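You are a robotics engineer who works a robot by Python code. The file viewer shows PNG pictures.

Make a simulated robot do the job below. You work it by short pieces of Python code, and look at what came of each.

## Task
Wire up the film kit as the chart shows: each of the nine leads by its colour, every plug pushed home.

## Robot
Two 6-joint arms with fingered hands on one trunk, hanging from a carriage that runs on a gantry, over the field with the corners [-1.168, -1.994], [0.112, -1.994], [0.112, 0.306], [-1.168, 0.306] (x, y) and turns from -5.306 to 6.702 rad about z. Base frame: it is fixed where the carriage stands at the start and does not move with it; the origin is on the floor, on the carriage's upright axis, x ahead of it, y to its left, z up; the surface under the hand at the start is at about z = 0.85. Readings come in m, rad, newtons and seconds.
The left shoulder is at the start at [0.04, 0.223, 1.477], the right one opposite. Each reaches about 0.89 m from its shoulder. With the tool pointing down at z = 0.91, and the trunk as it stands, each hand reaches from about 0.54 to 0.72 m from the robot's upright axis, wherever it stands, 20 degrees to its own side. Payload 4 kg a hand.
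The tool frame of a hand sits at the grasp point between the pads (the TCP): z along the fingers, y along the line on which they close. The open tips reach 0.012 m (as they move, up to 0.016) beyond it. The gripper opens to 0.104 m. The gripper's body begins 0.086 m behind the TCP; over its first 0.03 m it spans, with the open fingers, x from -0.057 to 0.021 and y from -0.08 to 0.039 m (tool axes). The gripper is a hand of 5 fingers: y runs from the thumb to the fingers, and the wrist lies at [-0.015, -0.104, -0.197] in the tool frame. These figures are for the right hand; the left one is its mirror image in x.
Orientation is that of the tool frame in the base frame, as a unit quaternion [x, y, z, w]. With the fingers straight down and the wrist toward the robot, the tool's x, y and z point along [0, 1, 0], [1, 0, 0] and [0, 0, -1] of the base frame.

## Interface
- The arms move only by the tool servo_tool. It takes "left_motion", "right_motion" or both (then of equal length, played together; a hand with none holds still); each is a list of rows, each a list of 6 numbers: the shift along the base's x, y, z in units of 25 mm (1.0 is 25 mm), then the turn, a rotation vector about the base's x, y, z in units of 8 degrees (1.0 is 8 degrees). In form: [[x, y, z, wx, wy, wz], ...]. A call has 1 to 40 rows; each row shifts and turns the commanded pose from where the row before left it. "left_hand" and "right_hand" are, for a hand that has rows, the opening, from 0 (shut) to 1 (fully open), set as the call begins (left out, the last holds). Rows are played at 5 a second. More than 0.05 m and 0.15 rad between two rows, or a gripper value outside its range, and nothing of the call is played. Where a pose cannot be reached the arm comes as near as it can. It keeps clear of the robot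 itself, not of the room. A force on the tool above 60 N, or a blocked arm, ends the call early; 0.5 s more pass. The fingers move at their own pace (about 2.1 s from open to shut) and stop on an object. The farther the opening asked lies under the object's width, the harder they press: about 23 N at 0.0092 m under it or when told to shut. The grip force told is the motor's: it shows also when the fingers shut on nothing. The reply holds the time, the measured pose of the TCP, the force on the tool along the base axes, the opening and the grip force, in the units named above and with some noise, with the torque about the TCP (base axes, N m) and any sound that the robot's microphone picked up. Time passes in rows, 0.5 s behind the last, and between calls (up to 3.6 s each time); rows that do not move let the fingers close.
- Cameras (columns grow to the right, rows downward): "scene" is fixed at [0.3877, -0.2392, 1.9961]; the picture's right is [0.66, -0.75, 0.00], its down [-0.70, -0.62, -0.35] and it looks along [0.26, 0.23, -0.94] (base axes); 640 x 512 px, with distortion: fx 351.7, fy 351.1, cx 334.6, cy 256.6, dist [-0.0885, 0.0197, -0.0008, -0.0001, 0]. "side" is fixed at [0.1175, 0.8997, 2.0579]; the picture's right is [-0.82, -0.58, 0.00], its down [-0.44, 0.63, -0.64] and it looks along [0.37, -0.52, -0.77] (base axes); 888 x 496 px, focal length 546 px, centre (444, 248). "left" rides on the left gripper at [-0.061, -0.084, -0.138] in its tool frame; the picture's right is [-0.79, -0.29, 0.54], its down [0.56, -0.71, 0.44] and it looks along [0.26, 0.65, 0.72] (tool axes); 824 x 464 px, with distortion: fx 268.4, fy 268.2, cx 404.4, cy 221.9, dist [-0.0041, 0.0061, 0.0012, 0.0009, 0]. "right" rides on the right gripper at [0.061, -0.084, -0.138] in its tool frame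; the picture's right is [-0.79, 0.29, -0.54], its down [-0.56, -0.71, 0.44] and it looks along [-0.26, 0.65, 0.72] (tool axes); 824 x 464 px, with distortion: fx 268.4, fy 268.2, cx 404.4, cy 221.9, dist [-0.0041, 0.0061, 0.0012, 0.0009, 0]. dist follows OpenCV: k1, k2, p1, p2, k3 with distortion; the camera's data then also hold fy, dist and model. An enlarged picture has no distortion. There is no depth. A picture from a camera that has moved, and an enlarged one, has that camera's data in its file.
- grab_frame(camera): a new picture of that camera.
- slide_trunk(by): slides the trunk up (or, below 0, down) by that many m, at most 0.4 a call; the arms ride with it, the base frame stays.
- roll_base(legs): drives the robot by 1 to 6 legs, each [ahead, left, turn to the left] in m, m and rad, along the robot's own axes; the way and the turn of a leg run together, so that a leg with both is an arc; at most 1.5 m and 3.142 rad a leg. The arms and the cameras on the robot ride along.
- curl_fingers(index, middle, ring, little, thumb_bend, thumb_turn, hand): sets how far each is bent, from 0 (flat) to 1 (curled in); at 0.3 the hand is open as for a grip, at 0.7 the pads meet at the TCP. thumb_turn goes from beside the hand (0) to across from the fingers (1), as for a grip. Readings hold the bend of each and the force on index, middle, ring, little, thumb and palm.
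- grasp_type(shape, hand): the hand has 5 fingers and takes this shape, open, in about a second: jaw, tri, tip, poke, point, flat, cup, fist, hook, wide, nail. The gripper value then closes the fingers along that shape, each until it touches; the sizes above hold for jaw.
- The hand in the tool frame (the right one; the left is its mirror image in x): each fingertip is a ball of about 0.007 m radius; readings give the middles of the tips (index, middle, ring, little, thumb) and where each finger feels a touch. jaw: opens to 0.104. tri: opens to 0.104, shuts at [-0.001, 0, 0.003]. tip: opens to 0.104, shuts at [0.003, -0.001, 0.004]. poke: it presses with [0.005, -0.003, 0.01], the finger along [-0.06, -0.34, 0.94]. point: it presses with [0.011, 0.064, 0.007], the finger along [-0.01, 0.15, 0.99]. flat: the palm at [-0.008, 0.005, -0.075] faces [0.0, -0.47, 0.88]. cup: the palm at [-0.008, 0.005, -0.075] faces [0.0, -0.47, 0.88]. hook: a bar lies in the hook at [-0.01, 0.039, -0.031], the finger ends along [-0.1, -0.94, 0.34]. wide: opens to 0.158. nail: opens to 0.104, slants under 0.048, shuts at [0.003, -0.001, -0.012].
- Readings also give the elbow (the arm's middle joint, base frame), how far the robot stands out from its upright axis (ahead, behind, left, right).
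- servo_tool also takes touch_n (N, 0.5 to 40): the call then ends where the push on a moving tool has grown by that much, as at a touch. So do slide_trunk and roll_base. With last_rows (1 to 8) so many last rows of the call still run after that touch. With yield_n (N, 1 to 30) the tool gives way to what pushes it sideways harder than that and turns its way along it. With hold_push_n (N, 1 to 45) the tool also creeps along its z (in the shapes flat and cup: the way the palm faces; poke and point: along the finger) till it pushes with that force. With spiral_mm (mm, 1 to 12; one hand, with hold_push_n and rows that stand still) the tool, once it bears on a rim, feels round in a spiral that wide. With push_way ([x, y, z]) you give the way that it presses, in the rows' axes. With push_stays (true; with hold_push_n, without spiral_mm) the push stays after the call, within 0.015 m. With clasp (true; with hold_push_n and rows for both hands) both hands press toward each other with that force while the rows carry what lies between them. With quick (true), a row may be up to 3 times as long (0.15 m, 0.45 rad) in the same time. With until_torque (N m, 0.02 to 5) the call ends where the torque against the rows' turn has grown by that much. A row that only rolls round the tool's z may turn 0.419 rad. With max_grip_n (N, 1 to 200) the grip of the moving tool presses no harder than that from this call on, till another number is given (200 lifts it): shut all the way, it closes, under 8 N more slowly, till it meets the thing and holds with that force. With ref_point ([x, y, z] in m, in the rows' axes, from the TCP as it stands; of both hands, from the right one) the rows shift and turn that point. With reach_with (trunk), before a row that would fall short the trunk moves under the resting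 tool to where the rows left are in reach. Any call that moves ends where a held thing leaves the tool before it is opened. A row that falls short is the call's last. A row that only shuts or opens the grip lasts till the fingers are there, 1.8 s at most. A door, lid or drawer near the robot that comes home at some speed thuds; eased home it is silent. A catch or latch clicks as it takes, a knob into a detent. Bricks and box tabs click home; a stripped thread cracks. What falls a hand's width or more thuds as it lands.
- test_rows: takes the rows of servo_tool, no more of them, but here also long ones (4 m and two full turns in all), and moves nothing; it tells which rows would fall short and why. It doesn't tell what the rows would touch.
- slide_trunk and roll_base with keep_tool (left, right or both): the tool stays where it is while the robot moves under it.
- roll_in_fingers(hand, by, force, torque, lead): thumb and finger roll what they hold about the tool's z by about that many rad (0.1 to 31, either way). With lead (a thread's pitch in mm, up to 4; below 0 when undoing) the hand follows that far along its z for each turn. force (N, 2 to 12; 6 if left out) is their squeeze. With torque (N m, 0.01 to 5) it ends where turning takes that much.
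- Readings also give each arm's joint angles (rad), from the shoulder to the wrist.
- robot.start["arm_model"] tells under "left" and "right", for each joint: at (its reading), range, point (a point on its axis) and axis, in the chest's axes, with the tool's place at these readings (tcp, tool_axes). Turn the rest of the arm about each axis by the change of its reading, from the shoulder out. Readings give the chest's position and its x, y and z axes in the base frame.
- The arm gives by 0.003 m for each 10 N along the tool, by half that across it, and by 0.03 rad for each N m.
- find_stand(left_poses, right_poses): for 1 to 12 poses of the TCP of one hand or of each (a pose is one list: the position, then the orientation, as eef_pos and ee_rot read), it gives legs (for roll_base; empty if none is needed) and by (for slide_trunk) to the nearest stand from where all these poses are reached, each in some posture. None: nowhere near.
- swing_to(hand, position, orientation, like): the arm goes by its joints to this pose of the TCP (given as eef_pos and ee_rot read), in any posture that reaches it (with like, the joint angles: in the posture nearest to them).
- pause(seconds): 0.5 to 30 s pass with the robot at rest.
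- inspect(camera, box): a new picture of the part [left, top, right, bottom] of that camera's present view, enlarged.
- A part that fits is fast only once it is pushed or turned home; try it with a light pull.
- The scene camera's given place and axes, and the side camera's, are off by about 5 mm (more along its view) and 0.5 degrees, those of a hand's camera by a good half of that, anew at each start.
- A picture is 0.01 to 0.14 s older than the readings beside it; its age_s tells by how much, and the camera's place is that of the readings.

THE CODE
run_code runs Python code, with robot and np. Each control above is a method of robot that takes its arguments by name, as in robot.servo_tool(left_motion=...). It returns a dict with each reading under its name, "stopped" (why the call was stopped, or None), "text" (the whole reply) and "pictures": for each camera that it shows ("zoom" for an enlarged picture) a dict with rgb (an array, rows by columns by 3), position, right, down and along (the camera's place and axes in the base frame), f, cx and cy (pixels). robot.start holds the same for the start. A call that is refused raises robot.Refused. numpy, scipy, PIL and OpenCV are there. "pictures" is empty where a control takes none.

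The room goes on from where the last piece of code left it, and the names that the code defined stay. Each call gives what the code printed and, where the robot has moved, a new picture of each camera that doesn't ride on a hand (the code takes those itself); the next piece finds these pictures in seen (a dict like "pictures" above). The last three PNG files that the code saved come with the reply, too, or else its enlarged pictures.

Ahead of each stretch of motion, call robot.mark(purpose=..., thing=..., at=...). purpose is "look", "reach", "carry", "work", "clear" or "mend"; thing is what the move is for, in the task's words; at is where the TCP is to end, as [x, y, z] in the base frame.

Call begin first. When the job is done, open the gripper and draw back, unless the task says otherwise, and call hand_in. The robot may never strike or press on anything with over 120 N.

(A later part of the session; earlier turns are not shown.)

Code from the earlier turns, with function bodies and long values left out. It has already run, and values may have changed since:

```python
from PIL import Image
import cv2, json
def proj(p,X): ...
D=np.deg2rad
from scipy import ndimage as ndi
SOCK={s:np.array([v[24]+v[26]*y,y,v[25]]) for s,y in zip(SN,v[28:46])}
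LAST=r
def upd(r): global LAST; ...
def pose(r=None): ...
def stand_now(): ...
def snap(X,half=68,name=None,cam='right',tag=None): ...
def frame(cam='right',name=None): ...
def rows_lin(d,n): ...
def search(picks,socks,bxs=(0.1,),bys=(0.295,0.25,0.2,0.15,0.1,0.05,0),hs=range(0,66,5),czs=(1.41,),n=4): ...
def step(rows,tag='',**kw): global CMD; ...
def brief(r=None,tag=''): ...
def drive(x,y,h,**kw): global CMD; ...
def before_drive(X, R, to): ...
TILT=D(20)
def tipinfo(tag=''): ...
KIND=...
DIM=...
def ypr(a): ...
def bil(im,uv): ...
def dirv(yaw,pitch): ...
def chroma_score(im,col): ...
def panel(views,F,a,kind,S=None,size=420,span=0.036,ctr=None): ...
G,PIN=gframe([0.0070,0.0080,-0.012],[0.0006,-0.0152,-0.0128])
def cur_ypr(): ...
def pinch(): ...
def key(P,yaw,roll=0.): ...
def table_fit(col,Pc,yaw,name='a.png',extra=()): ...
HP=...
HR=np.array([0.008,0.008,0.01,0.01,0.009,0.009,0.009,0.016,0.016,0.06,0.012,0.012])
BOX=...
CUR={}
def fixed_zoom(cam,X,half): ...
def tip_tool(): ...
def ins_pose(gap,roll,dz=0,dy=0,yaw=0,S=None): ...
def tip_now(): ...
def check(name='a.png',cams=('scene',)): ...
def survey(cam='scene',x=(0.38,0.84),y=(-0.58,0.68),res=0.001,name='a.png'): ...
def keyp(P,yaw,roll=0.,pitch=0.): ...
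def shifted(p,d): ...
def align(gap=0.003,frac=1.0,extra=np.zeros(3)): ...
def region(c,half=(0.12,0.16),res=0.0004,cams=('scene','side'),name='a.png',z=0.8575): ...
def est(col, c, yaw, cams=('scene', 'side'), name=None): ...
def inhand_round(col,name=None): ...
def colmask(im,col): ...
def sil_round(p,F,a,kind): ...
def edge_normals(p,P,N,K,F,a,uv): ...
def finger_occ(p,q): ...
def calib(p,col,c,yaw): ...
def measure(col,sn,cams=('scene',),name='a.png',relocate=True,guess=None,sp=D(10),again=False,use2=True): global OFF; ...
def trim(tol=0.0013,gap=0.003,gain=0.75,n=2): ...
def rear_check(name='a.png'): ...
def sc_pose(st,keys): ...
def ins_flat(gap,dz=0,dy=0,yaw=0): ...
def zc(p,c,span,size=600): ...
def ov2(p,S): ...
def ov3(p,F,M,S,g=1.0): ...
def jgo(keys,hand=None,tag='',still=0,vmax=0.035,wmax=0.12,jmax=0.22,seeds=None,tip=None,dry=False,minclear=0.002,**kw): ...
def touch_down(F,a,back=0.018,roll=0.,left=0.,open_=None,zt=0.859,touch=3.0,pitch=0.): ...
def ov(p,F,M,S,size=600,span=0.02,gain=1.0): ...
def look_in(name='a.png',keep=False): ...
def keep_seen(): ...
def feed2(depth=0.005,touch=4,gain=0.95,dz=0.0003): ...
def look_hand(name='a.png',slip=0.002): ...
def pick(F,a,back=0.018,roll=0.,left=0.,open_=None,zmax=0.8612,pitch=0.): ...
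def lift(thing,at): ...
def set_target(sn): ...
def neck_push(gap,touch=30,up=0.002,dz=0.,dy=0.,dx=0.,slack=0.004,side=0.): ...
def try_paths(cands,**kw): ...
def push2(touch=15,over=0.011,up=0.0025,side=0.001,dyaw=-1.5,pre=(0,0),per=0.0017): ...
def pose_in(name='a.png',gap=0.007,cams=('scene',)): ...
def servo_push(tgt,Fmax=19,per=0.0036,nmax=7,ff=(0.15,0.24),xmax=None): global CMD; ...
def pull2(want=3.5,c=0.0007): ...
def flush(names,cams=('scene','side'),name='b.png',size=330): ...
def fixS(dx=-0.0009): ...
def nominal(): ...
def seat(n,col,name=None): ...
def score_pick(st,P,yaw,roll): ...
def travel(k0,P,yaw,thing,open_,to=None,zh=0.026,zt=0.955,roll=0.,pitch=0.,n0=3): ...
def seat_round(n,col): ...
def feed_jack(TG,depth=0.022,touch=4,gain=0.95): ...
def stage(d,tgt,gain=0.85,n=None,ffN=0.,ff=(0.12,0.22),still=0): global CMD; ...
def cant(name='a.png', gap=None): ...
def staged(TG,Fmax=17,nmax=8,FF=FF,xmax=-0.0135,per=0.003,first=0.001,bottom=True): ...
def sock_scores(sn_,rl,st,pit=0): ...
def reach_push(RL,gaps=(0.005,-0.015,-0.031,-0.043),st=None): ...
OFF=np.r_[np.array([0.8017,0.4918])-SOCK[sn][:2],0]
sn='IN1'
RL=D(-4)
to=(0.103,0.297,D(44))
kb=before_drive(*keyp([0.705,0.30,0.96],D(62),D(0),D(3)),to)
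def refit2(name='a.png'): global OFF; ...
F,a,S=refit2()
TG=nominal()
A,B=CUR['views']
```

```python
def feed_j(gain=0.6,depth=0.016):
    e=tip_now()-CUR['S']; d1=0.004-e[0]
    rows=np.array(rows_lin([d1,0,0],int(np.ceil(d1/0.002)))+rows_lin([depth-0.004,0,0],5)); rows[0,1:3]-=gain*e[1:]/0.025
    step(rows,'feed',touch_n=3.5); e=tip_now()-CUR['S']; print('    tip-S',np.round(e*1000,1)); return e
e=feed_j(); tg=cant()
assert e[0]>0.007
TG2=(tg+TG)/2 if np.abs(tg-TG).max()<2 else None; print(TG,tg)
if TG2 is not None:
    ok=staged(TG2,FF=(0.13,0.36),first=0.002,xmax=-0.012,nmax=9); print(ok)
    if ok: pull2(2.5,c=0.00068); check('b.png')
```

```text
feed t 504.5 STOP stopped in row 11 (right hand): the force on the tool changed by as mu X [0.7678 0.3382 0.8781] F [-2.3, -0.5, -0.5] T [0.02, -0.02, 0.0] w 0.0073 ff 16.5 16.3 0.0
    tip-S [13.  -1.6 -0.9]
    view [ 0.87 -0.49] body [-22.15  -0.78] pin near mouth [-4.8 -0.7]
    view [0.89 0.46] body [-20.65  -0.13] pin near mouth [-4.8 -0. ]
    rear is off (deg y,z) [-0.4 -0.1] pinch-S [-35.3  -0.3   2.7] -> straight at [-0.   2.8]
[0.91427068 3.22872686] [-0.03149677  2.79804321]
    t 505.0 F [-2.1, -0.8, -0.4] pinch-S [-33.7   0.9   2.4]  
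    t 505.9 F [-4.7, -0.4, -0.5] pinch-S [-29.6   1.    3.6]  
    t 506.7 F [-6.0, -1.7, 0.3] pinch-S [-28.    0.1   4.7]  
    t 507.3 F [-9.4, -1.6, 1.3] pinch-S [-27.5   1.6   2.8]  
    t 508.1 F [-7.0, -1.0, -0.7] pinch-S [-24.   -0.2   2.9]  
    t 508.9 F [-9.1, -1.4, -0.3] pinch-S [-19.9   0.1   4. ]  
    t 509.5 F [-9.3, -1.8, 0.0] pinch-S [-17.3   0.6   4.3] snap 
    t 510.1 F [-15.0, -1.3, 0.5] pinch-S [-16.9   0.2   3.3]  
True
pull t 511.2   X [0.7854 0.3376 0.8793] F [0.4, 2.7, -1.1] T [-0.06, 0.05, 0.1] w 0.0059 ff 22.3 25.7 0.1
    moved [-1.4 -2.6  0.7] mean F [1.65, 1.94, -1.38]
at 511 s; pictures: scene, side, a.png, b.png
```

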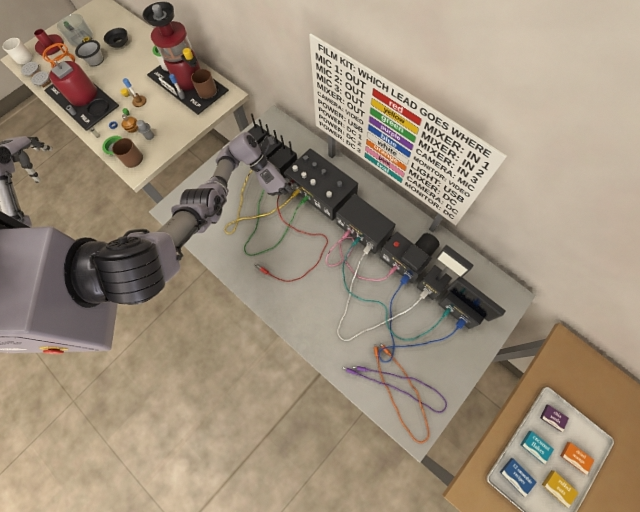

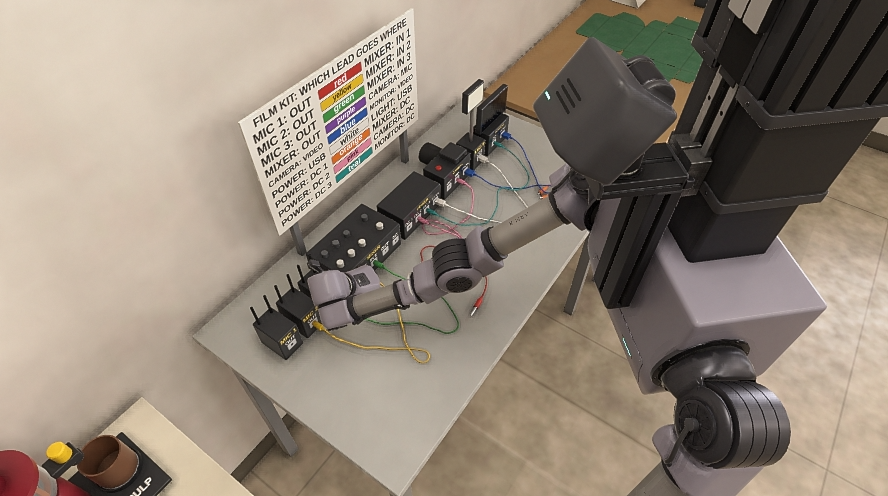

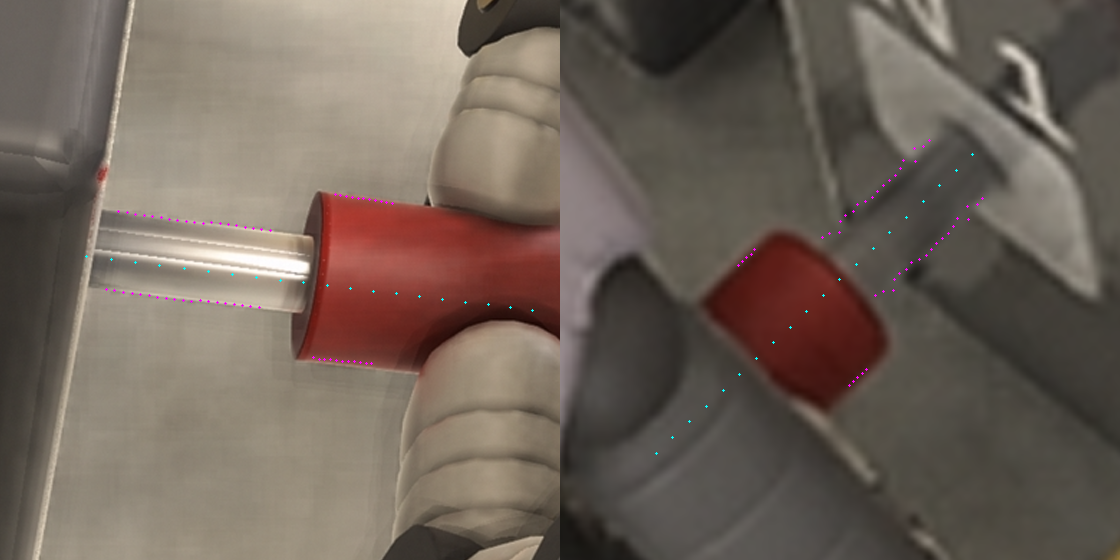

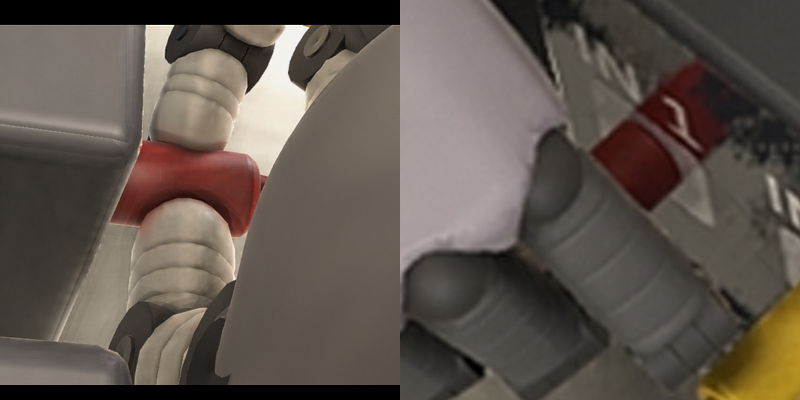

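```python
def locate(col,c,half=0.05,cam='scene'):
    # rough place and direction of a plug from the colour blob of its body
    p=fixed_zoom(cam,np.r_[c,0.858],{'scene':54,'side':74}[cam]); g=np.arange(-half,half,0.0004); XX,YY=np.meshgrid(c[0]+g,c[1]+g,indexing='ij')
    uv=proj(p,np.c_[XX.ravel(),YY.ravel(),np.full(XX.size,0.858)]); m=colmask(p['rgb'],col).astype(np.float32); M=cv2.remap(m,uv[:,0].reshape(XX.shape).astype(np.float32),uv[:,1].reshape(XX.shape).astype(np.float32),cv2.INTER_LINEAR)>0.5
    B=ndi.binary_opening(M,np.hypot(*np.mgrid[-11:12,-11:12])<=11); L,n=ndi.label(B); out=[]
    for i in range(1,n+1):
        P=np.c_[XX[L==i],YY[L==i]]; u,s,vt=np.linalg.svd(P-P.mean(0),full_matrices=False); out.append((np.round(P.mean(0),4),round(float(np.rad2deg(np.arctan2(vt[0,1],vt[0,0]))%180),1),len(P)))
    return out
o=locate('red',np.array([0.5,0.185])); print(o)
c,yw=est('red',o[0][0],D(o[0][1]),name='a.png'); P=c-0.004*dirv(yw,0)
for cz in (1.41,):
    print(search([(P[0],P[1],np.rad2deg(yw))],[],bxs=(0.05,0,-0.05),bys=(0.297,0.25,0.2),hs=range(25,66,5),czs=(cz,),n=12))
for rl in (18,24,30):
    out=[(sock_scores('MIC1',rl,(0.104,0.297,D(h),cz),pit=-3),h,cz) for h in range(44,63,2) for cz in (1.36,1.34,1.32,1.30)]
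    out.sort(key=lambda o:-o[0][0]); print(rl,[(o[0][0],o[1],o[2]) for o in out[:5]],out[0][0][1])
```

```text
[(array([0.5072, 0.1869]), 96.8, 2675)]
  est red scene [0.5072 0.1869] 97.0 [(125, 125)]
  est red side [0.5072 0.1887] 97.2 [(122, 123)]
[(0.45, (-0.05, 0.297, 25, 1.41)), (0.45, (-0.05, 0.25, 30, 1.41)), (0.45, (-0.05, 0.2, 40, 1.41)), (0.43, (0, 0.297, 25, 1.41)), (0.42, (0, 0.25, 35, 1.41)), (0.42, (0, 0.2, 45, 1.41)), (0.42, (-0.05, 0.25, 35, 1.41)), (0.42, (-0.05, 0.2, 45, 1.41)), (0.41, (0, 0.2, 40, 1.41)), (0.41, (-0.05, 0.297, 30, 1.41)), (0.4, (0, 0.297, 30, 1.41)), (0.4, (0, 0.2, 50, 1.41))]
18 [(0.13, 52, 1.32), (0.13, 54, 1.34), (0.12, 54, 1.32), (0.12, 56, 1.34), (0.11, 58, 1.34)] ([0.98, 0.04, 0.43, -0.25, -1.63, 2.86], 1.154)
24 [(0.15, 52, 1.32), (0.13, 52, 1.34), (0.13, 54, 1.34), (0.13, 54, 1.32), (0.12, 50, 1.34)] ([0.7, -0.01, 1.01, -0.22, -1.85, 2.85], 1.077)
30 [(0.15, 50, 1.32), (0.14, 50, 1.34), (0.14, 50, 1.3), (0.14, 52, 1.32), (0.13, 50, 1.36)] ([0.67, -0.03, 1.08, -0.16, -1.81, 2.85], 1.07)
at 511 s; pictures: a.png
```

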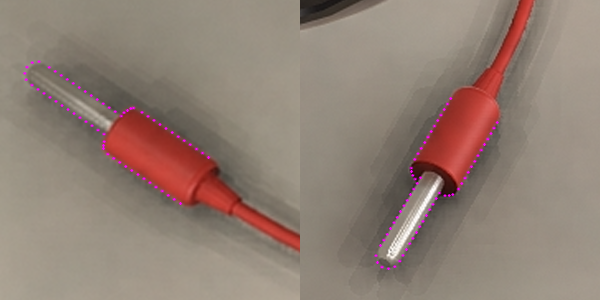

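```python
def release(open_=0.24,d=(0,0,0)):
    step(rows_lin(np.array(d,float),1)+[[0]*6],'open',right_hand=open_)
def depart(thing,open_,d=(0,0,0)):
    robot.mark(purpose='clear',thing=thing,at=[float(x) for x in np.round(pose()[0]+[-0.012,0,0.035],3)]); release(open_,d)
    return key(pinch()+[-0.012,0,0.035],cur_ypr()[0],cur_ypr()[2])
k0=depart('red lead, first plug',0.145,(0.0005,0.0025,0))
travel(k0,P,yw,'red lead, second plug',0.25,to=(0.0,0.25,D(38)))
F,a=table_fit('red',c+OFF,yw)
seat_round('IN1','red'); seat_round('IN2','yellow'); flush(['IN1','IN2'])
```

```text
open t 512.1   X [0.7865 0.3401 0.8786] F [-0.1, -1.4, 0.9] T [-0.01, 0.02, 0.0] w 0.0106 ff 1.2 0.2 0.0
  path {'n': 19, 'margin': 0.17, 'min_q6': 1.04, 'max_q2': 0.36, 'elbow_z': 1.064, 'end': [-0.46, 0.36, 2.1, -0.05, -1.04, 1.21]} clear ((0.007, 0, 2, 0), 0.065)
travel t 516.4   X [0.6309 0.2832 0.9334] F [0.0, 0.3, -0.2] T [0.01, 0.0, 0.01] w 0.0162 ff 0.0 0.0 0.0
    err mm [8.3 0.2 6.5] deg [0.4 0.3 0.1]
leg [-0.109  0.037] -0.11 max x,y [0.101 0.291]
drive t 517.8   X [0.5199 0.1846 0.9321] F [0.3, 0.2, 0.6] T [0.02, 0.0, 0.01] w 0.0162 ff 0.0 0.1 0.1
   stand [-0.0008, 0.2553, 0.659]
  path {'n': 5, 'margin': 0.41, 'min_q6': 0.88, 'max_q2': 0.42, 'elbow_z': 1.098, 'end': [-0.44, 0.3, 1.92, -0.08, -0.88, 1.18]} clear ((0.223, 0, 3, 0), 0.034)
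hover t 519.2   X [0.5099 0.1834 0.8708] F [-0.7, 0.1, -0.1] T [-0.03, 0.01, 0.01] w 0.0247 ff 0.0 0.0 0.0
    err mm [-2.1 -0.6 -1.1] deg [ 0.1 -0.2  0. ]
    tips z [0.884  0.8842] [ 0.0077  0.019  -0.0124] [ 0.0006 -0.021  -0.0128] dist 0.0406 gf 0.1
fit centre [0.5056 0.188  0.8555] yaw 97.2 [(115, 131)]
IN1 red front - face (mm), scene and side [-0.2, -0.1]
IN2 yellow front - face (mm), scene and side [0.2, -0.0]
at 519 s; pictures: scene, side, a.png, b.png
```

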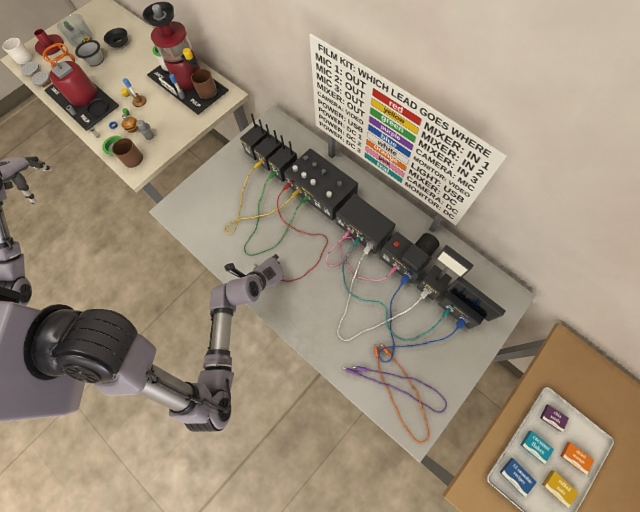

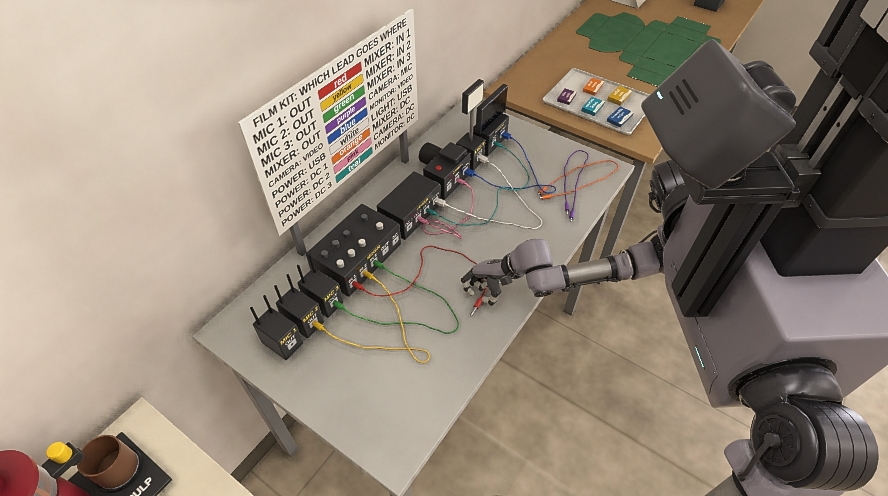

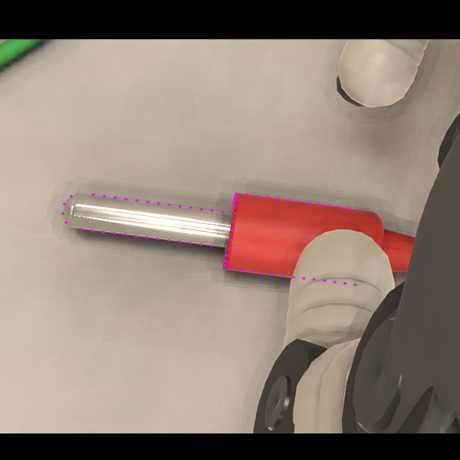

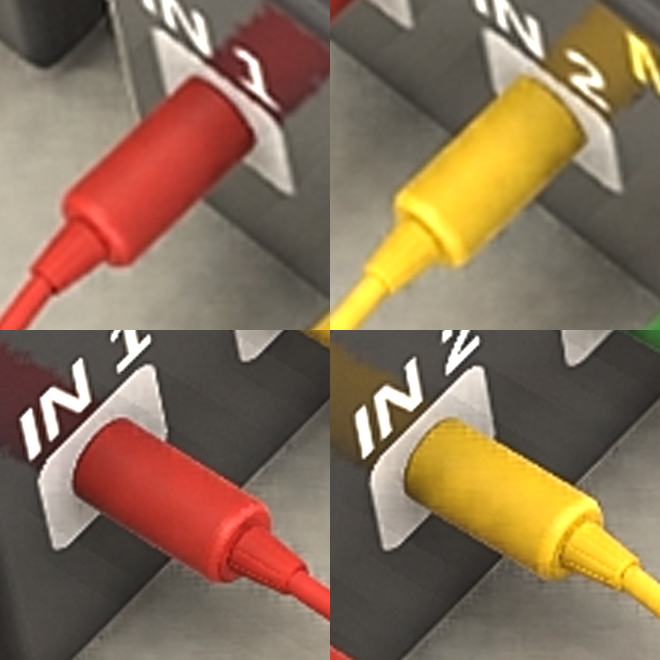

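```python
pick(F,a,0.018)
lift('red lead, second plug to MIC 1 OUT',[0.74,0.566,0.887]); inhand_round('red')
sn='MIC1'; set_target(sn); RL=D(23); to=(0.104,0.298,D(52))
kb=before_drive(*keyp([0.66,0.50,1.02],D(50),D(10),D(8)),to); print(kb[0])
jgo([keyp([0.52,0.21,0.94],D(88),D(2),D(5)),kb],vmax=0.04,wmax=0.13,tag='carry',tip=tip_tool())
drive(*to)
r=upd(robot.slide_trunk(by=-0.085)); CMD=pose(); brief(r,'trunk'); print(stand_now())
reach_push(RL)
jgo([ins_pose(0.04,RL,0.02,-0.012,D(8)),ins_pose(0.016,RL,0.001,0,D(2))],tip=tip_tool(),vmax=0.03,still=1,tag='standoff'); tipinfo()
F,a,S=measure('red',sn,cams=('scene',),name='a.png'); F,a,S=refit2(); reach_push(RL)
```

```text
touch t 522.3 STOP stopped in row 13 (right hand): the force on the tool changed by as mu X [0.508  0.1841 0.8437] F [-1.0, 0.4, 0.7] T [0.0, 0.0, -0.01] w 0.025 ff 0.5 0.4 0.1
    tips z [0.8569 0.8571] [ 0.0077  0.019  -0.0124] [ 0.0006 -0.021  -0.0128] dist 0.0406 gf 0.1
    [[0.0032, 0.0151, -0.0054], None, None, None, [-0.0042, -0.0155, -0.0059]]
    index, thumb vs plug front [array([-20.5, -21.8,   1.4]), array([-16.5,  18.6,   1.7])]
close t 524.2   X [0.507  0.1836 0.8447] F [-0.1, 0.5, 3.2] T [0.01, -0.01, -0.02] w 0.0111 ff 4.6 6.6 0.1
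    tips z [0.8584 0.8579] [ 0.0072  0.0101 -0.0126] [ 0.001  -0.0133 -0.0129] dist 0.0242 gf 4.6
lift t 525.2   X [0.5057 0.1833 0.8664] F [0.3, -0.3, 0.1] T [0.03, -0.02, -0.01] w 0.0081 ff 10.2 10.1 0.1
    tips z [0.8797 0.8808] [ 0.0068  0.0093 -0.0123] [ 0.0003 -0.0143 -0.0143] dist 0.0246 gf 10.3
in hand [(105, 118)] [18.2 -8.7 -3.7] [ 0.855 -0.368  0.366] guess [18.8 -7.4 -4.7]
[0.58917757 0.31470996 1.0066711 ]
  path {'n': 11, 'margin': 0.26, 'min_q6': 0.86, 'max_q2': 0.29, 'elbow_z': 1.063, 'end': [0.21, -0.14, 1.76, -0.63, -1.68, 1.89]} clear ((0.194, 10, 12, 0), 0.063)
carry t 528.0   X [0.5896 0.3161 1.0033] F [0.6, 0.1, -0.5] T [0.01, 0.0, -0.03] w 0.008 ff 9.5 9.4 0.0
    err mm [ 0.4  1.4 -3.4] deg [-0.1  0.2  0.5]
leg [ 0.105 -0.044] 0.249 max x,y [0.104 0.298]
drive t 529.5   X [0.6595 0.5024 1.0041] F [-0.3, -1.1, 0.6] T [0.01, 0.02, 0.02] w 0.008 ff 9.4 9.3 0.1
   stand [0.1013, 0.2956, 0.91]
trunk t 531.1   X [0.661  0.5035 0.9207] F [0.4, -0.6, -0.1] T [0.03, 0.02, 0.01] w 0.008 ff 9.4 9.3 0.1
(0.1017, 0.2958, 0.912, 1.3244)
0.005 0.01 [ 0.78  0.    0.82 -0.22 -1.76  2.99]
-0.015 0.02 [ 0.85  0.03  0.69 -0.2  -1.7   2.98]
-0.031 0.02 [ 0.92  0.05  0.55 -0.2  -1.63  2.98]
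-0.043 0.03 [ 0.99  0.06  0.43 -0.19 -1.57  2.97]
  path {'n': 11, 'margin': 0.05, 'min_q6': 1.68, 'max_q2': -0.01, 'elbow_z': 0.998, 'end': [0.73, -0.01, 0.91, -0.24, -1.8, 2.95]} clear ((0.012, 10, 12, 0), 0.03)
standoff t 534.1   X [0.7383 0.5672 0.8764] F [0.4, -1.4, 0.5] T [0.0, -0.02, 0.01] w 0.0069 ff 10.3 10.5 0.1
    err mm [-0.4 -0.1 -1.1] deg [-0.  -0.3 -0.2]
    tips z [0.8833 0.8935] [ 0.0074  0.0097 -0.0108] [ 0.0006 -0.0125 -0.0132] dist 0.0233 gf 9.7
   sockets seen [('MIC1', [1.1, 0.8])]
   tip-S [-16.6  -3.6  -1.9] yaw,pitch [-1.3 -1.7] [(115, 119), ('second view', np.float64(2.0), 60.9, 31.1)] F tool [19.2 -8.5 -4.6] a [ 0.872 -0.307  0.381] S [0.8036 0.5671 0.8889]
   score 72.3 tilt 3.0 shift 1.0 tip-S [-16.6  -3.6  -1.3] yaw,pitch [-1.2  1.3] S [0.8037 0.5672 0.8899]
0.005 0.07 [ 0.78  0.01  0.83 -0.21 -1.77  2.93]
-0.015 0.08 [ 0.84  0.04  0.71 -0.2  -1.71  2.92]
-0.031 0.09 [ 0.91  0.05  0.57 -0.19 -1.64  2.92]
-0.043 0.09 [ 0.98  0.07  0.46 -0.18 -1.59  2.91]
at 534 s; pictures: scene, side, a.png
```

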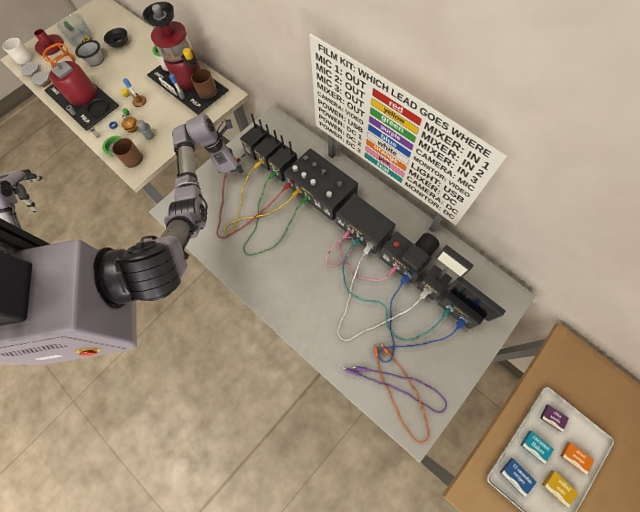

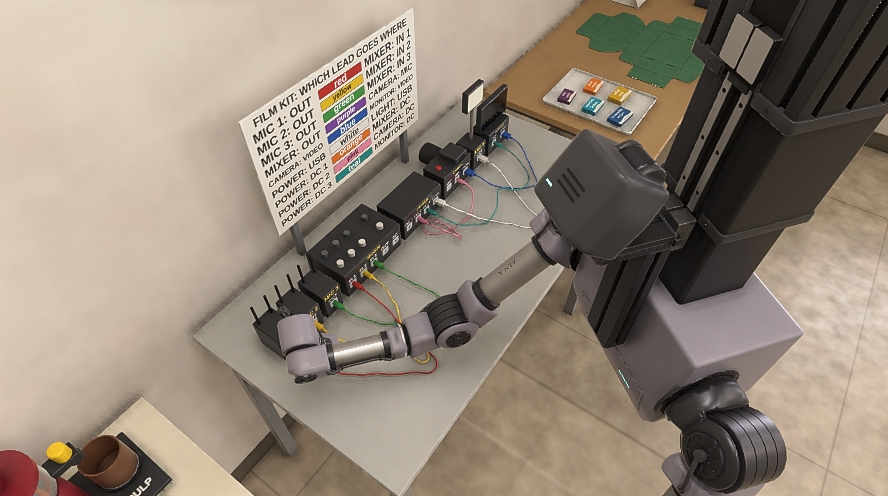

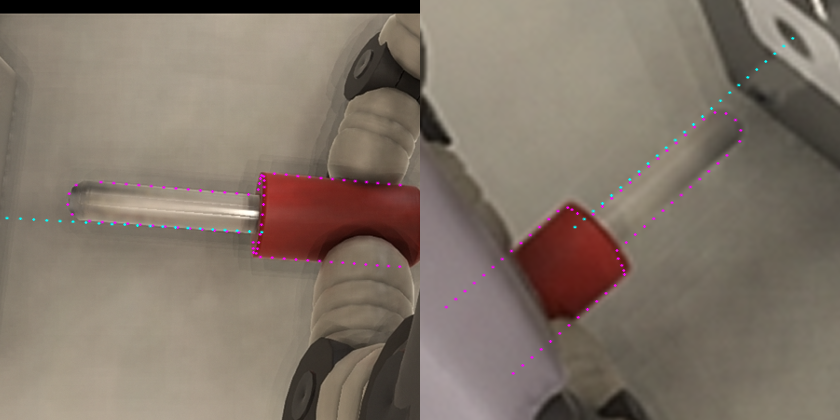

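```python
robot.mark(purpose='work',thing='red plug into MIC 1 OUT',at=[0.785,0.568,0.879])
align(0.0055); F,a,S=measure('red',sn,cams=('scene',),name='a.png',sp=D(2)); F,a,S=refit2(); TG=nominal(); print(TG)
A,B=CUR['views']; Image.fromarray(np.hstack([ov(A,F,a,S),ov(B,F,a,S,gain=1.3)])).save('a.png')
```

```text
align t 535.0   X [0.7477 0.5705 0.8773] F [0.4, -0.2, 0.2] T [0.0, -0.02, 0.02] w 0.0075 ff 10.1 10.4 0.1
    err mm [-1.6  0.7 -2.1] deg [ 0.  -0.1 -0.3]
    tip-S by reading [-6.9  0.6 -1.7]
   sockets seen [('MIC1', [-1.0, 1.5])]
   tip-S [-5.8 -2.1 -2. ] yaw,pitch [-1.5 -1.9] [(112, 120), ('second view', np.float64(-1.0), 65.8, 33.9)] F tool [19.6 -8.1 -4.2] a [ 0.887 -0.298  0.354] S [0.8028 0.5687 0.8889]
   score 69.1 tilt 1.5 shift 0.25 tip-S [-5.8 -2.  -1.4] yaw,pitch [-1.5 -0.4] S [0.8028 0.5687 0.8891]
[-1.39880401  2.06738647]
at 535 s; pictures: scene, side, a.png
```

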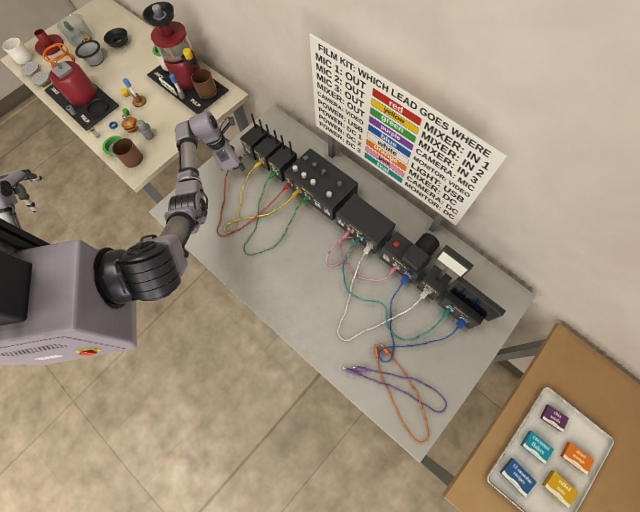

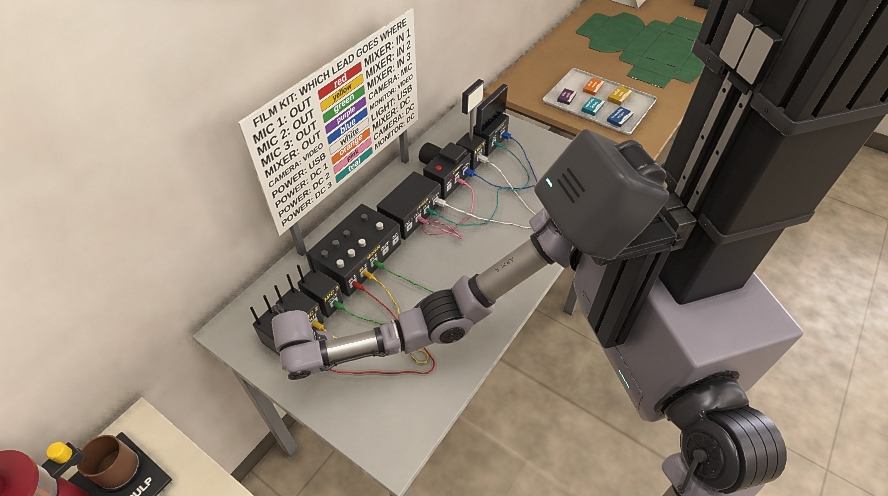

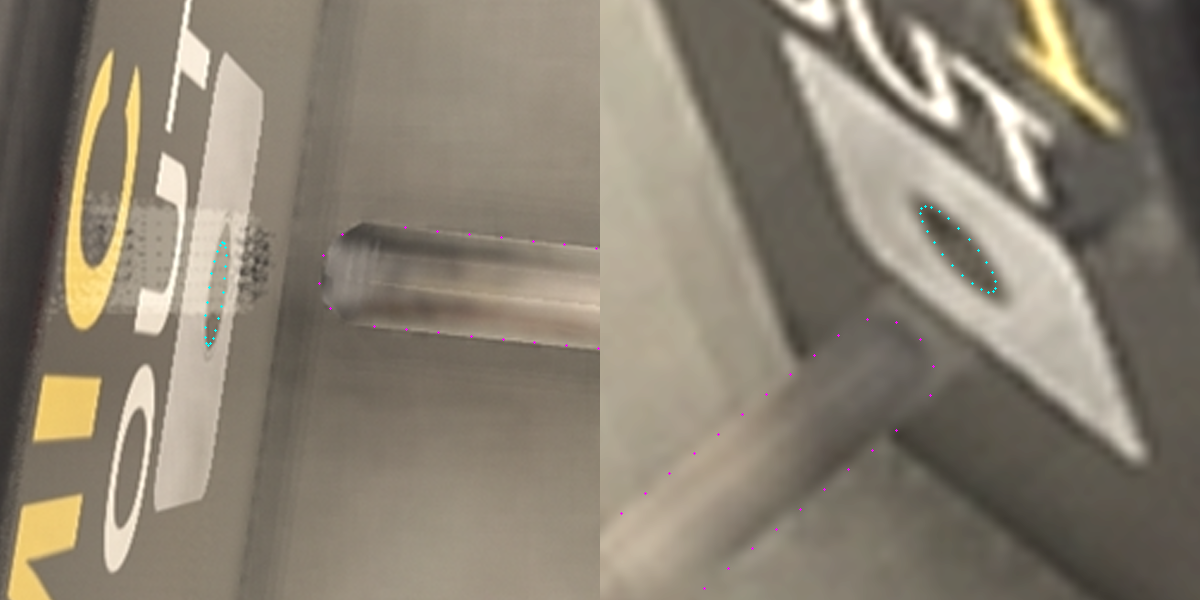

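```python
import inspect as _ins
print(np.round((tip_now()-CUR['S'])*1000,1), LAST['right_force'])
e=feed_j(gain=0.7)
tg=cant(); print(tg,TG)
```

```text
[-5.8 -2.  -1.4] [0.4, -0.2, 0.2]
feed t 537.6 STOP stopped in row 10 (right hand): the force on the tool changed by as mu X [0.7674 0.5711 0.8797] F [0.9, -0.2, -0.8] T [0.05, -0.01, 0.02] w 0.0075 ff 12.6 12.9 0.1
    tip-S [13.9 -1.5  1.1]
    view [ 1.   -0.03] body [-22.36  -0.43] pin near mouth [-5.15 -0.7 ]
    view [0.81 0.59] body [-20.86   0.83] pin near mouth [-5.15  0.52]
    rear is off (deg y,z) [1.  2.5] pinch-S [-35.6  -1.6   3.1] -> straight at [-2.2  1.5]
[-2.21982997  1.53879689] [-1.39880401  2.06738647]
at 538 s; pictures: scene, side, a.png
```

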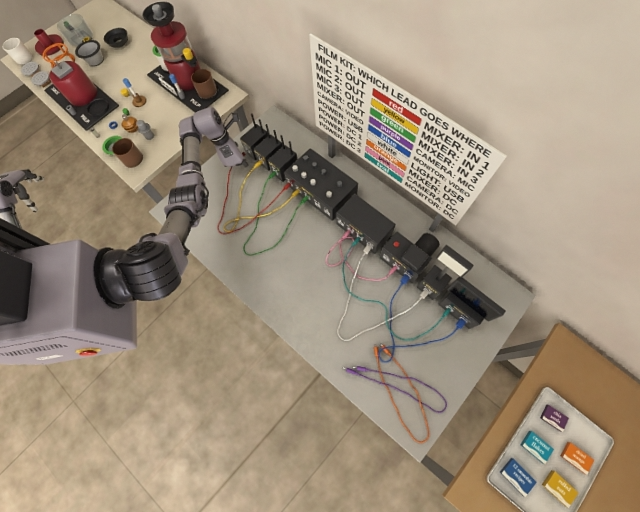

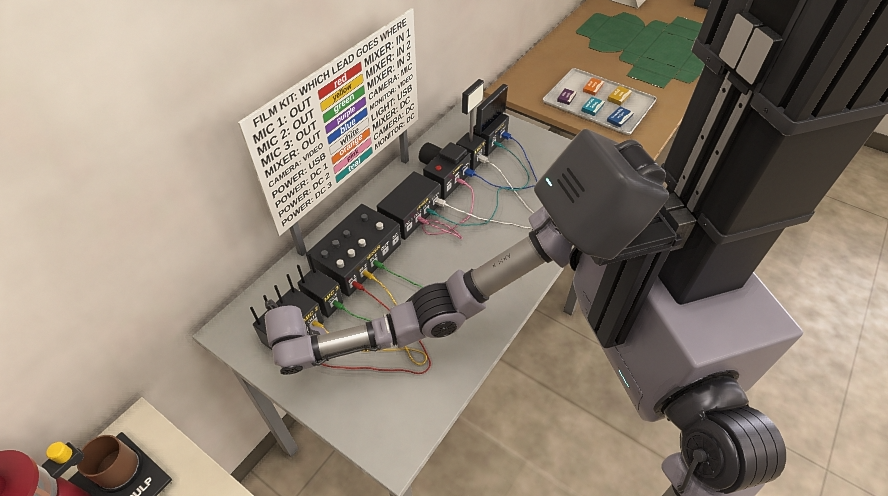

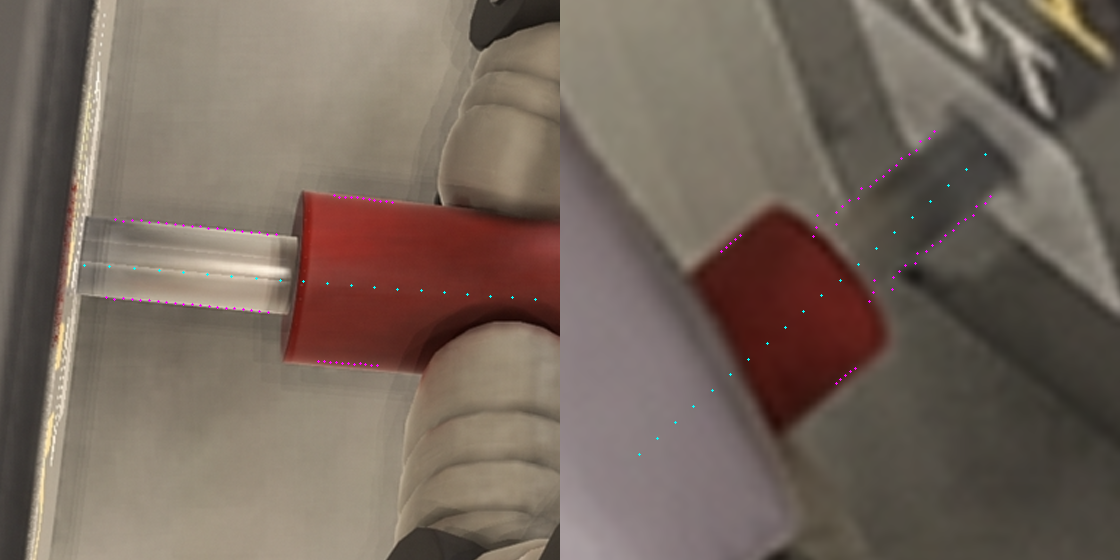

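```python
ok=staged((tg+TG)/2,FF=(0.1,0.33),first=0.002,xmax=-0.012,nmax=9); print(ok)
```

```text
t 538.3 F [-3.2, -1.0, 0.5] pinch-S [-36.   -1.8   2.3]  
    t 539.1 F [-4.1, -0.2, -1.0] pinch-S [-33.3  -1.6   3.2]  
    t 539.8 F [-6.0, -1.1, -0.8] pinch-S [-29.9  -3.    2.1]  
    t 540.4 F [-9.8, -3.4, 1.8] pinch-S [-28.7  -2.1   0.8]  
    t 541.3 F [-12.6, -2.2, 0.5] pinch-S [-28.1  -0.6   2.7]  
    t 542.0 F [-8.1, -0.9, -1.0] pinch-S [-24.4  -1.9   2.9]  
    t 542.9 F [-9.6, -3.7, 0.2] pinch-S [-19.3  -1.5   2.3] snap 
    t 543.5 F [-11.7, -3.2, -2.4] pinch-S [-18.   -1.5   2.5]  
True
at 543 s; pictures: scene, side
```

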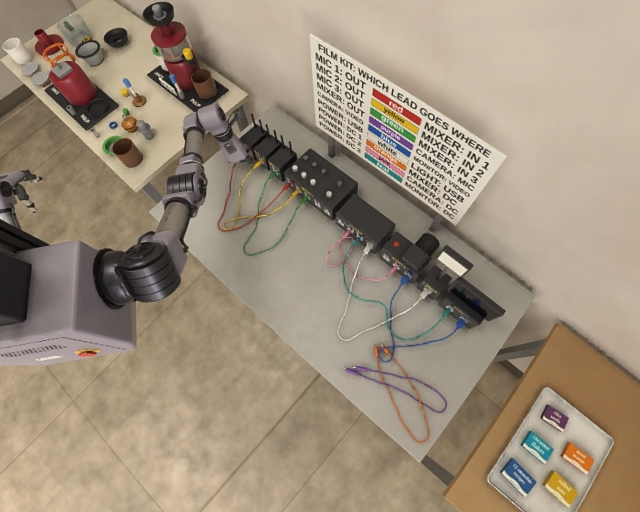

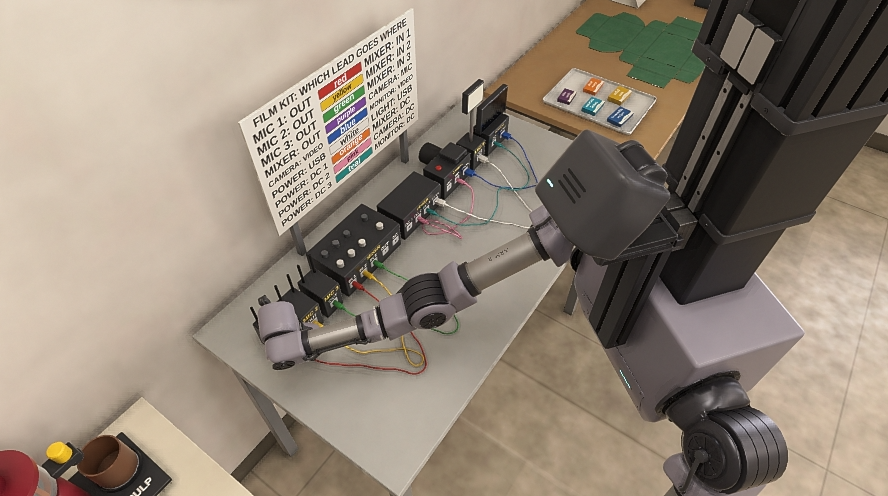

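```python
pull2(2.5,c=0.00068)
frame(); p=snap(CUR['S']-[0.015,0,0],80,name='a.png')
print(np.round((pinch()-CUR['S'])*1000,1))
```

```text
pull t 544.6   X [0.7848 0.5711 0.8787] F [0.8, 0.4, 0.2] T [0.02, -0.02, 0.03] w 0.0073 ff 21.1 24.2 0.1
    moved [-1.3  0.1 -0.3] mean F [-0.44, 0.35, -0.22]
[-18.4  -1.6   1.9]
at 545 s; pictures: scene, side, a.png
```

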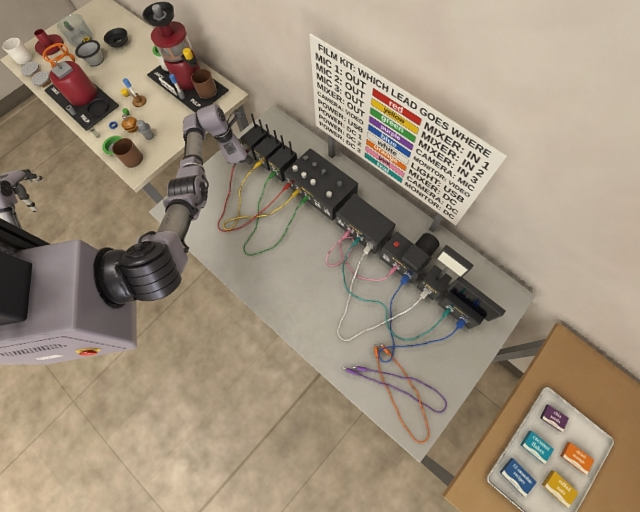

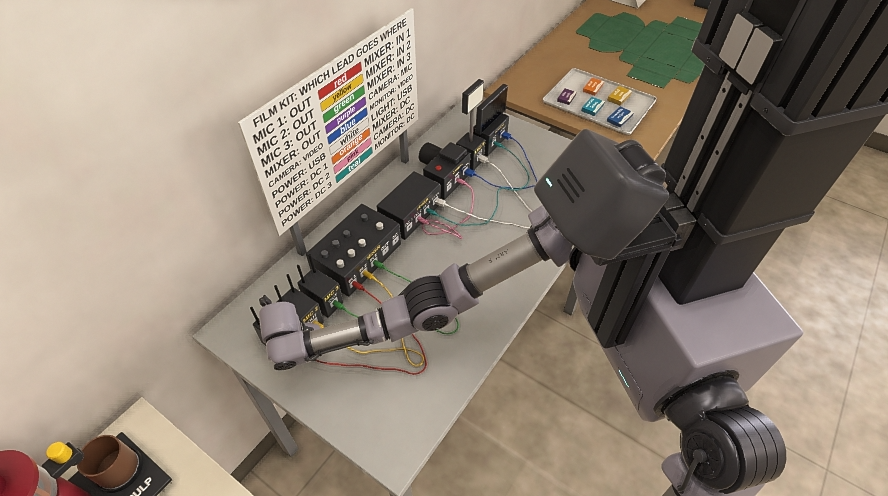

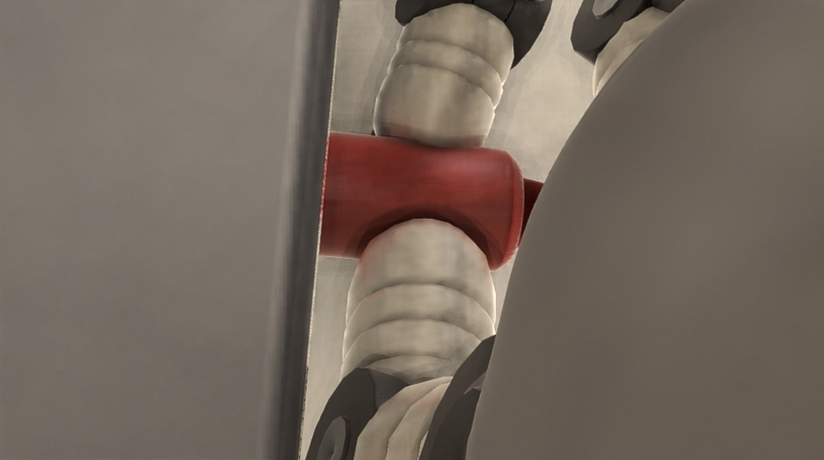

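```python
pull2(3.0,c=0.00068)
print(np.round((pinch()-CUR['S'])*1000,1))
T=region((0.52,-0.29),half=(0.1,0.1),res=0.0003,name='a.png')
T=region((0.58,-0.27),half=(0.23,0.31),res=0.0007,name='b.png',cams=('scene',))
```

```text
pull t 545.9   X [0.7843 0.5705 0.8792] F [3.4, 2.2, 0.8] T [-0.03, -0.01, 0.11] w 0.0062 ff 21.4 25.4 0.1
    moved [-0.5 -0.6  0.5] mean F [3.04, 1.61, 0.87]
[-18.5  -1.4   2.9]
at 546 s; pictures: scene, side, a.png, b.png
```

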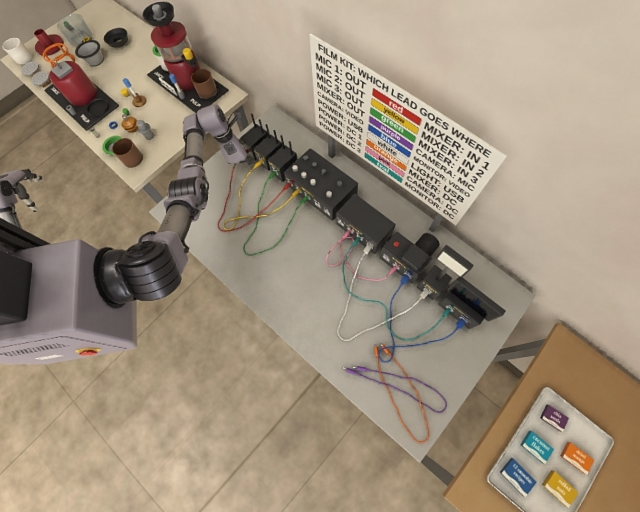

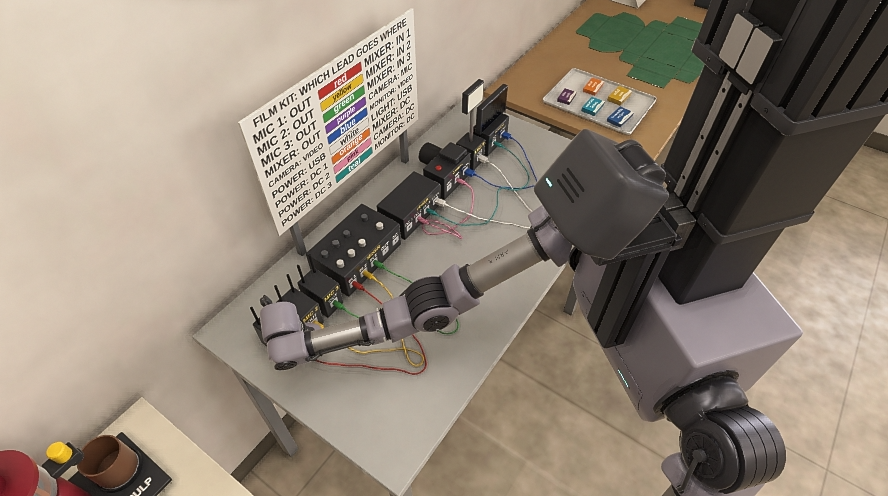

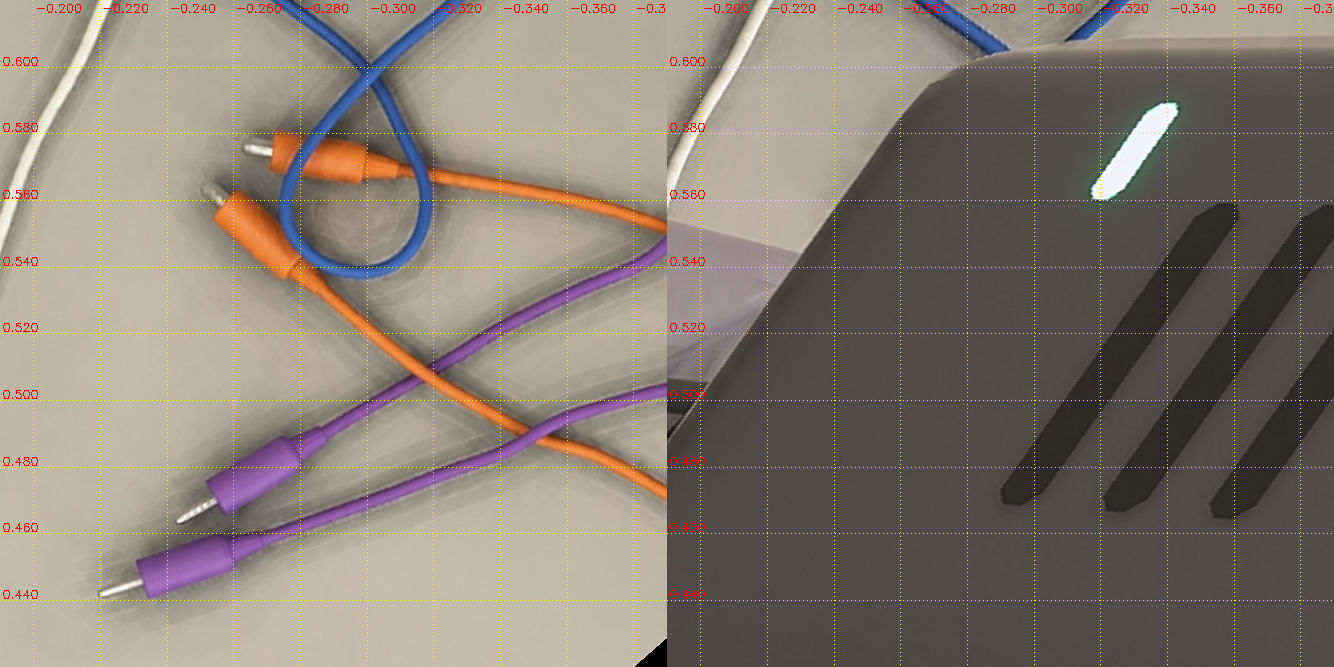

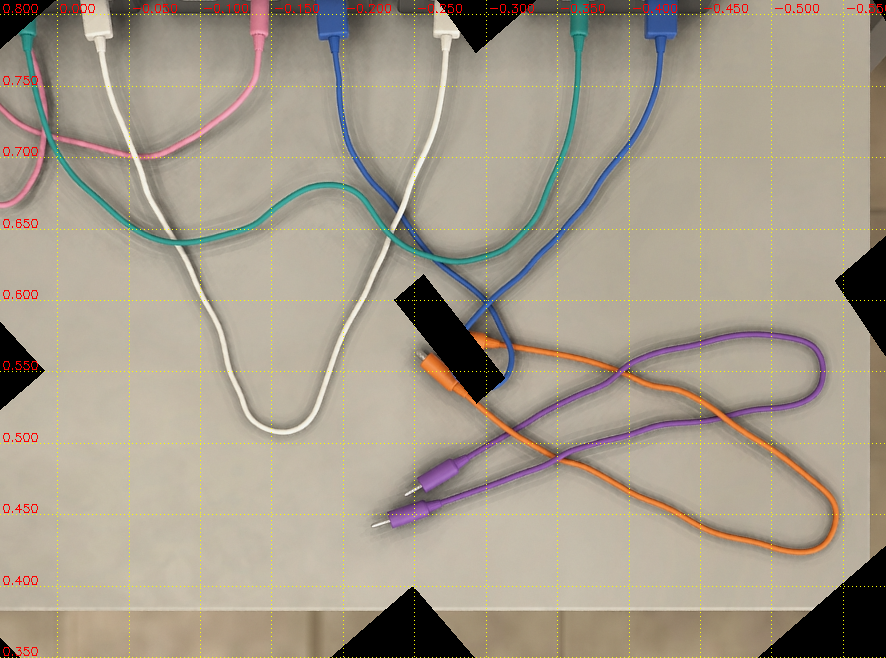

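```python
for n,c in (('DC2','pink'),('DC3','teal'),('CDC','pink'),('MONDC','teal')): seat_round(n,c); seat_round(n,c)
for n,c in (('PUSB','white'),('CVID','blue'),('LUSB','white'),('MONVID','blue')): seat(n,c)
flush(['DC2','DC3','PUSB','CDC','CVID'],size=300)
X,R=pose(); T=np.array(LAST['right_fingertips']); print('tips in plug frame',np.round((T-PIN)@G*1000,1))
print(np.round((HP-PIN)@G*1000,0).tolist(),HR); print(TILT, BOX)
c2,y2=est('purple',(0.451,-0.2455),D(106),cams=('scene',)); c1,y1=est('purple',(0.4775,-0.266),D(120),cams=('scene',),name='a.png')
```

```text
DC2 pink front - face (mm), scene and side [-0.7, -1.0]
DC2 pink front - face (mm), scene and side [-0.7, -1.0]
DC3 teal front - face (mm), scene and side [-0.2, -0.4]
DC3 teal front - face (mm), scene and side [-0.3, -0.4]
CDC pink front - face (mm), scene and side [-0.2, 0.1]
CDC pink front - face (mm), scene and side [-0.2, 0.1]
MONDC teal front - face (mm), scene and side [-0.5, -0.3]
MONDC teal front - face (mm), scene and side [-0.5, -0.3]
PUSB [-1.4 -1.  -0.4] [ 6.4 -0.1  1.4] [(117, 122), (114, 120)]
CVID [-1.2 -0.9 -0.4] [ 4.3 -0.1 -1.6] [(114, 123), (107, 121)]
LUSB [-0.2  0.3 -0. ] [-2.4 -0.1 -0.3] [(114, 119), (113, 122)]
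MONVID [-0.9 -0.1 -0.3] [-0.3 -1.1  0.5] [(117, 123), (108, 122)]
tips in plug frame [[  0.5 -11.6  -0.1]
 [-28.5   3.8  38.1]
 [-45.6  10.8  39.7]
 [-62.3  16.   39.1]
 [ -1.1   9.9   0. ]]
[[-3.0, -24.0, -1.0], [1.0, 19.0, 0.0], [6.0, 41.0, 5.0], [-18.0, -52.0, 25.0], [-24.0, -14.0, 13.0], [-43.0, -5.0, 10.0], [-62.0, 4.0, 11.0], [29.0, 66.0, 142.0], [38.0, 70.0, 148.0], [-55.0, 108.0, 173.0], [-19.0, -23.0, 66.0], [-83.0, -5.0, 42.0]] [0.008 0.008 0.01  0.01  0.009 0.009 0.009 0.016 0.016 0.06  0.012 0.012]
0.3490658503988659 [((0.802, 0.92), (-0.45, 0.6), (0.84, 0.94)), ((0.83, 0.9), (0.15, 0.37), (0.84, 0.957)), ((0.812, 0.9), (-0.21, -0.06), (0.84, 0.962)), ((0.86, 0.9), (0.385, 0.6), (0.84, 1.0)), ((0.833, 0.86), (-0.315, -0.23), (1.07, 1.135)), ((0.838, 0.853), (-0.28, -0.265), (0.9, 1.08)), ((0.835, 0.86), (-0.472, -0.32), (0.9, 1.037)), ((0.95, 1.1), (-0.3, 0.45), (0.84, 1.5))]
  est purple scene [ 0.4507 -0.246 ] 108.6 [(99, 99)]
  est purple scene [ 0.4777 -0.2667] 121.1 [(96, 96)]
at 546 s; pictures: b.png, a.png
```

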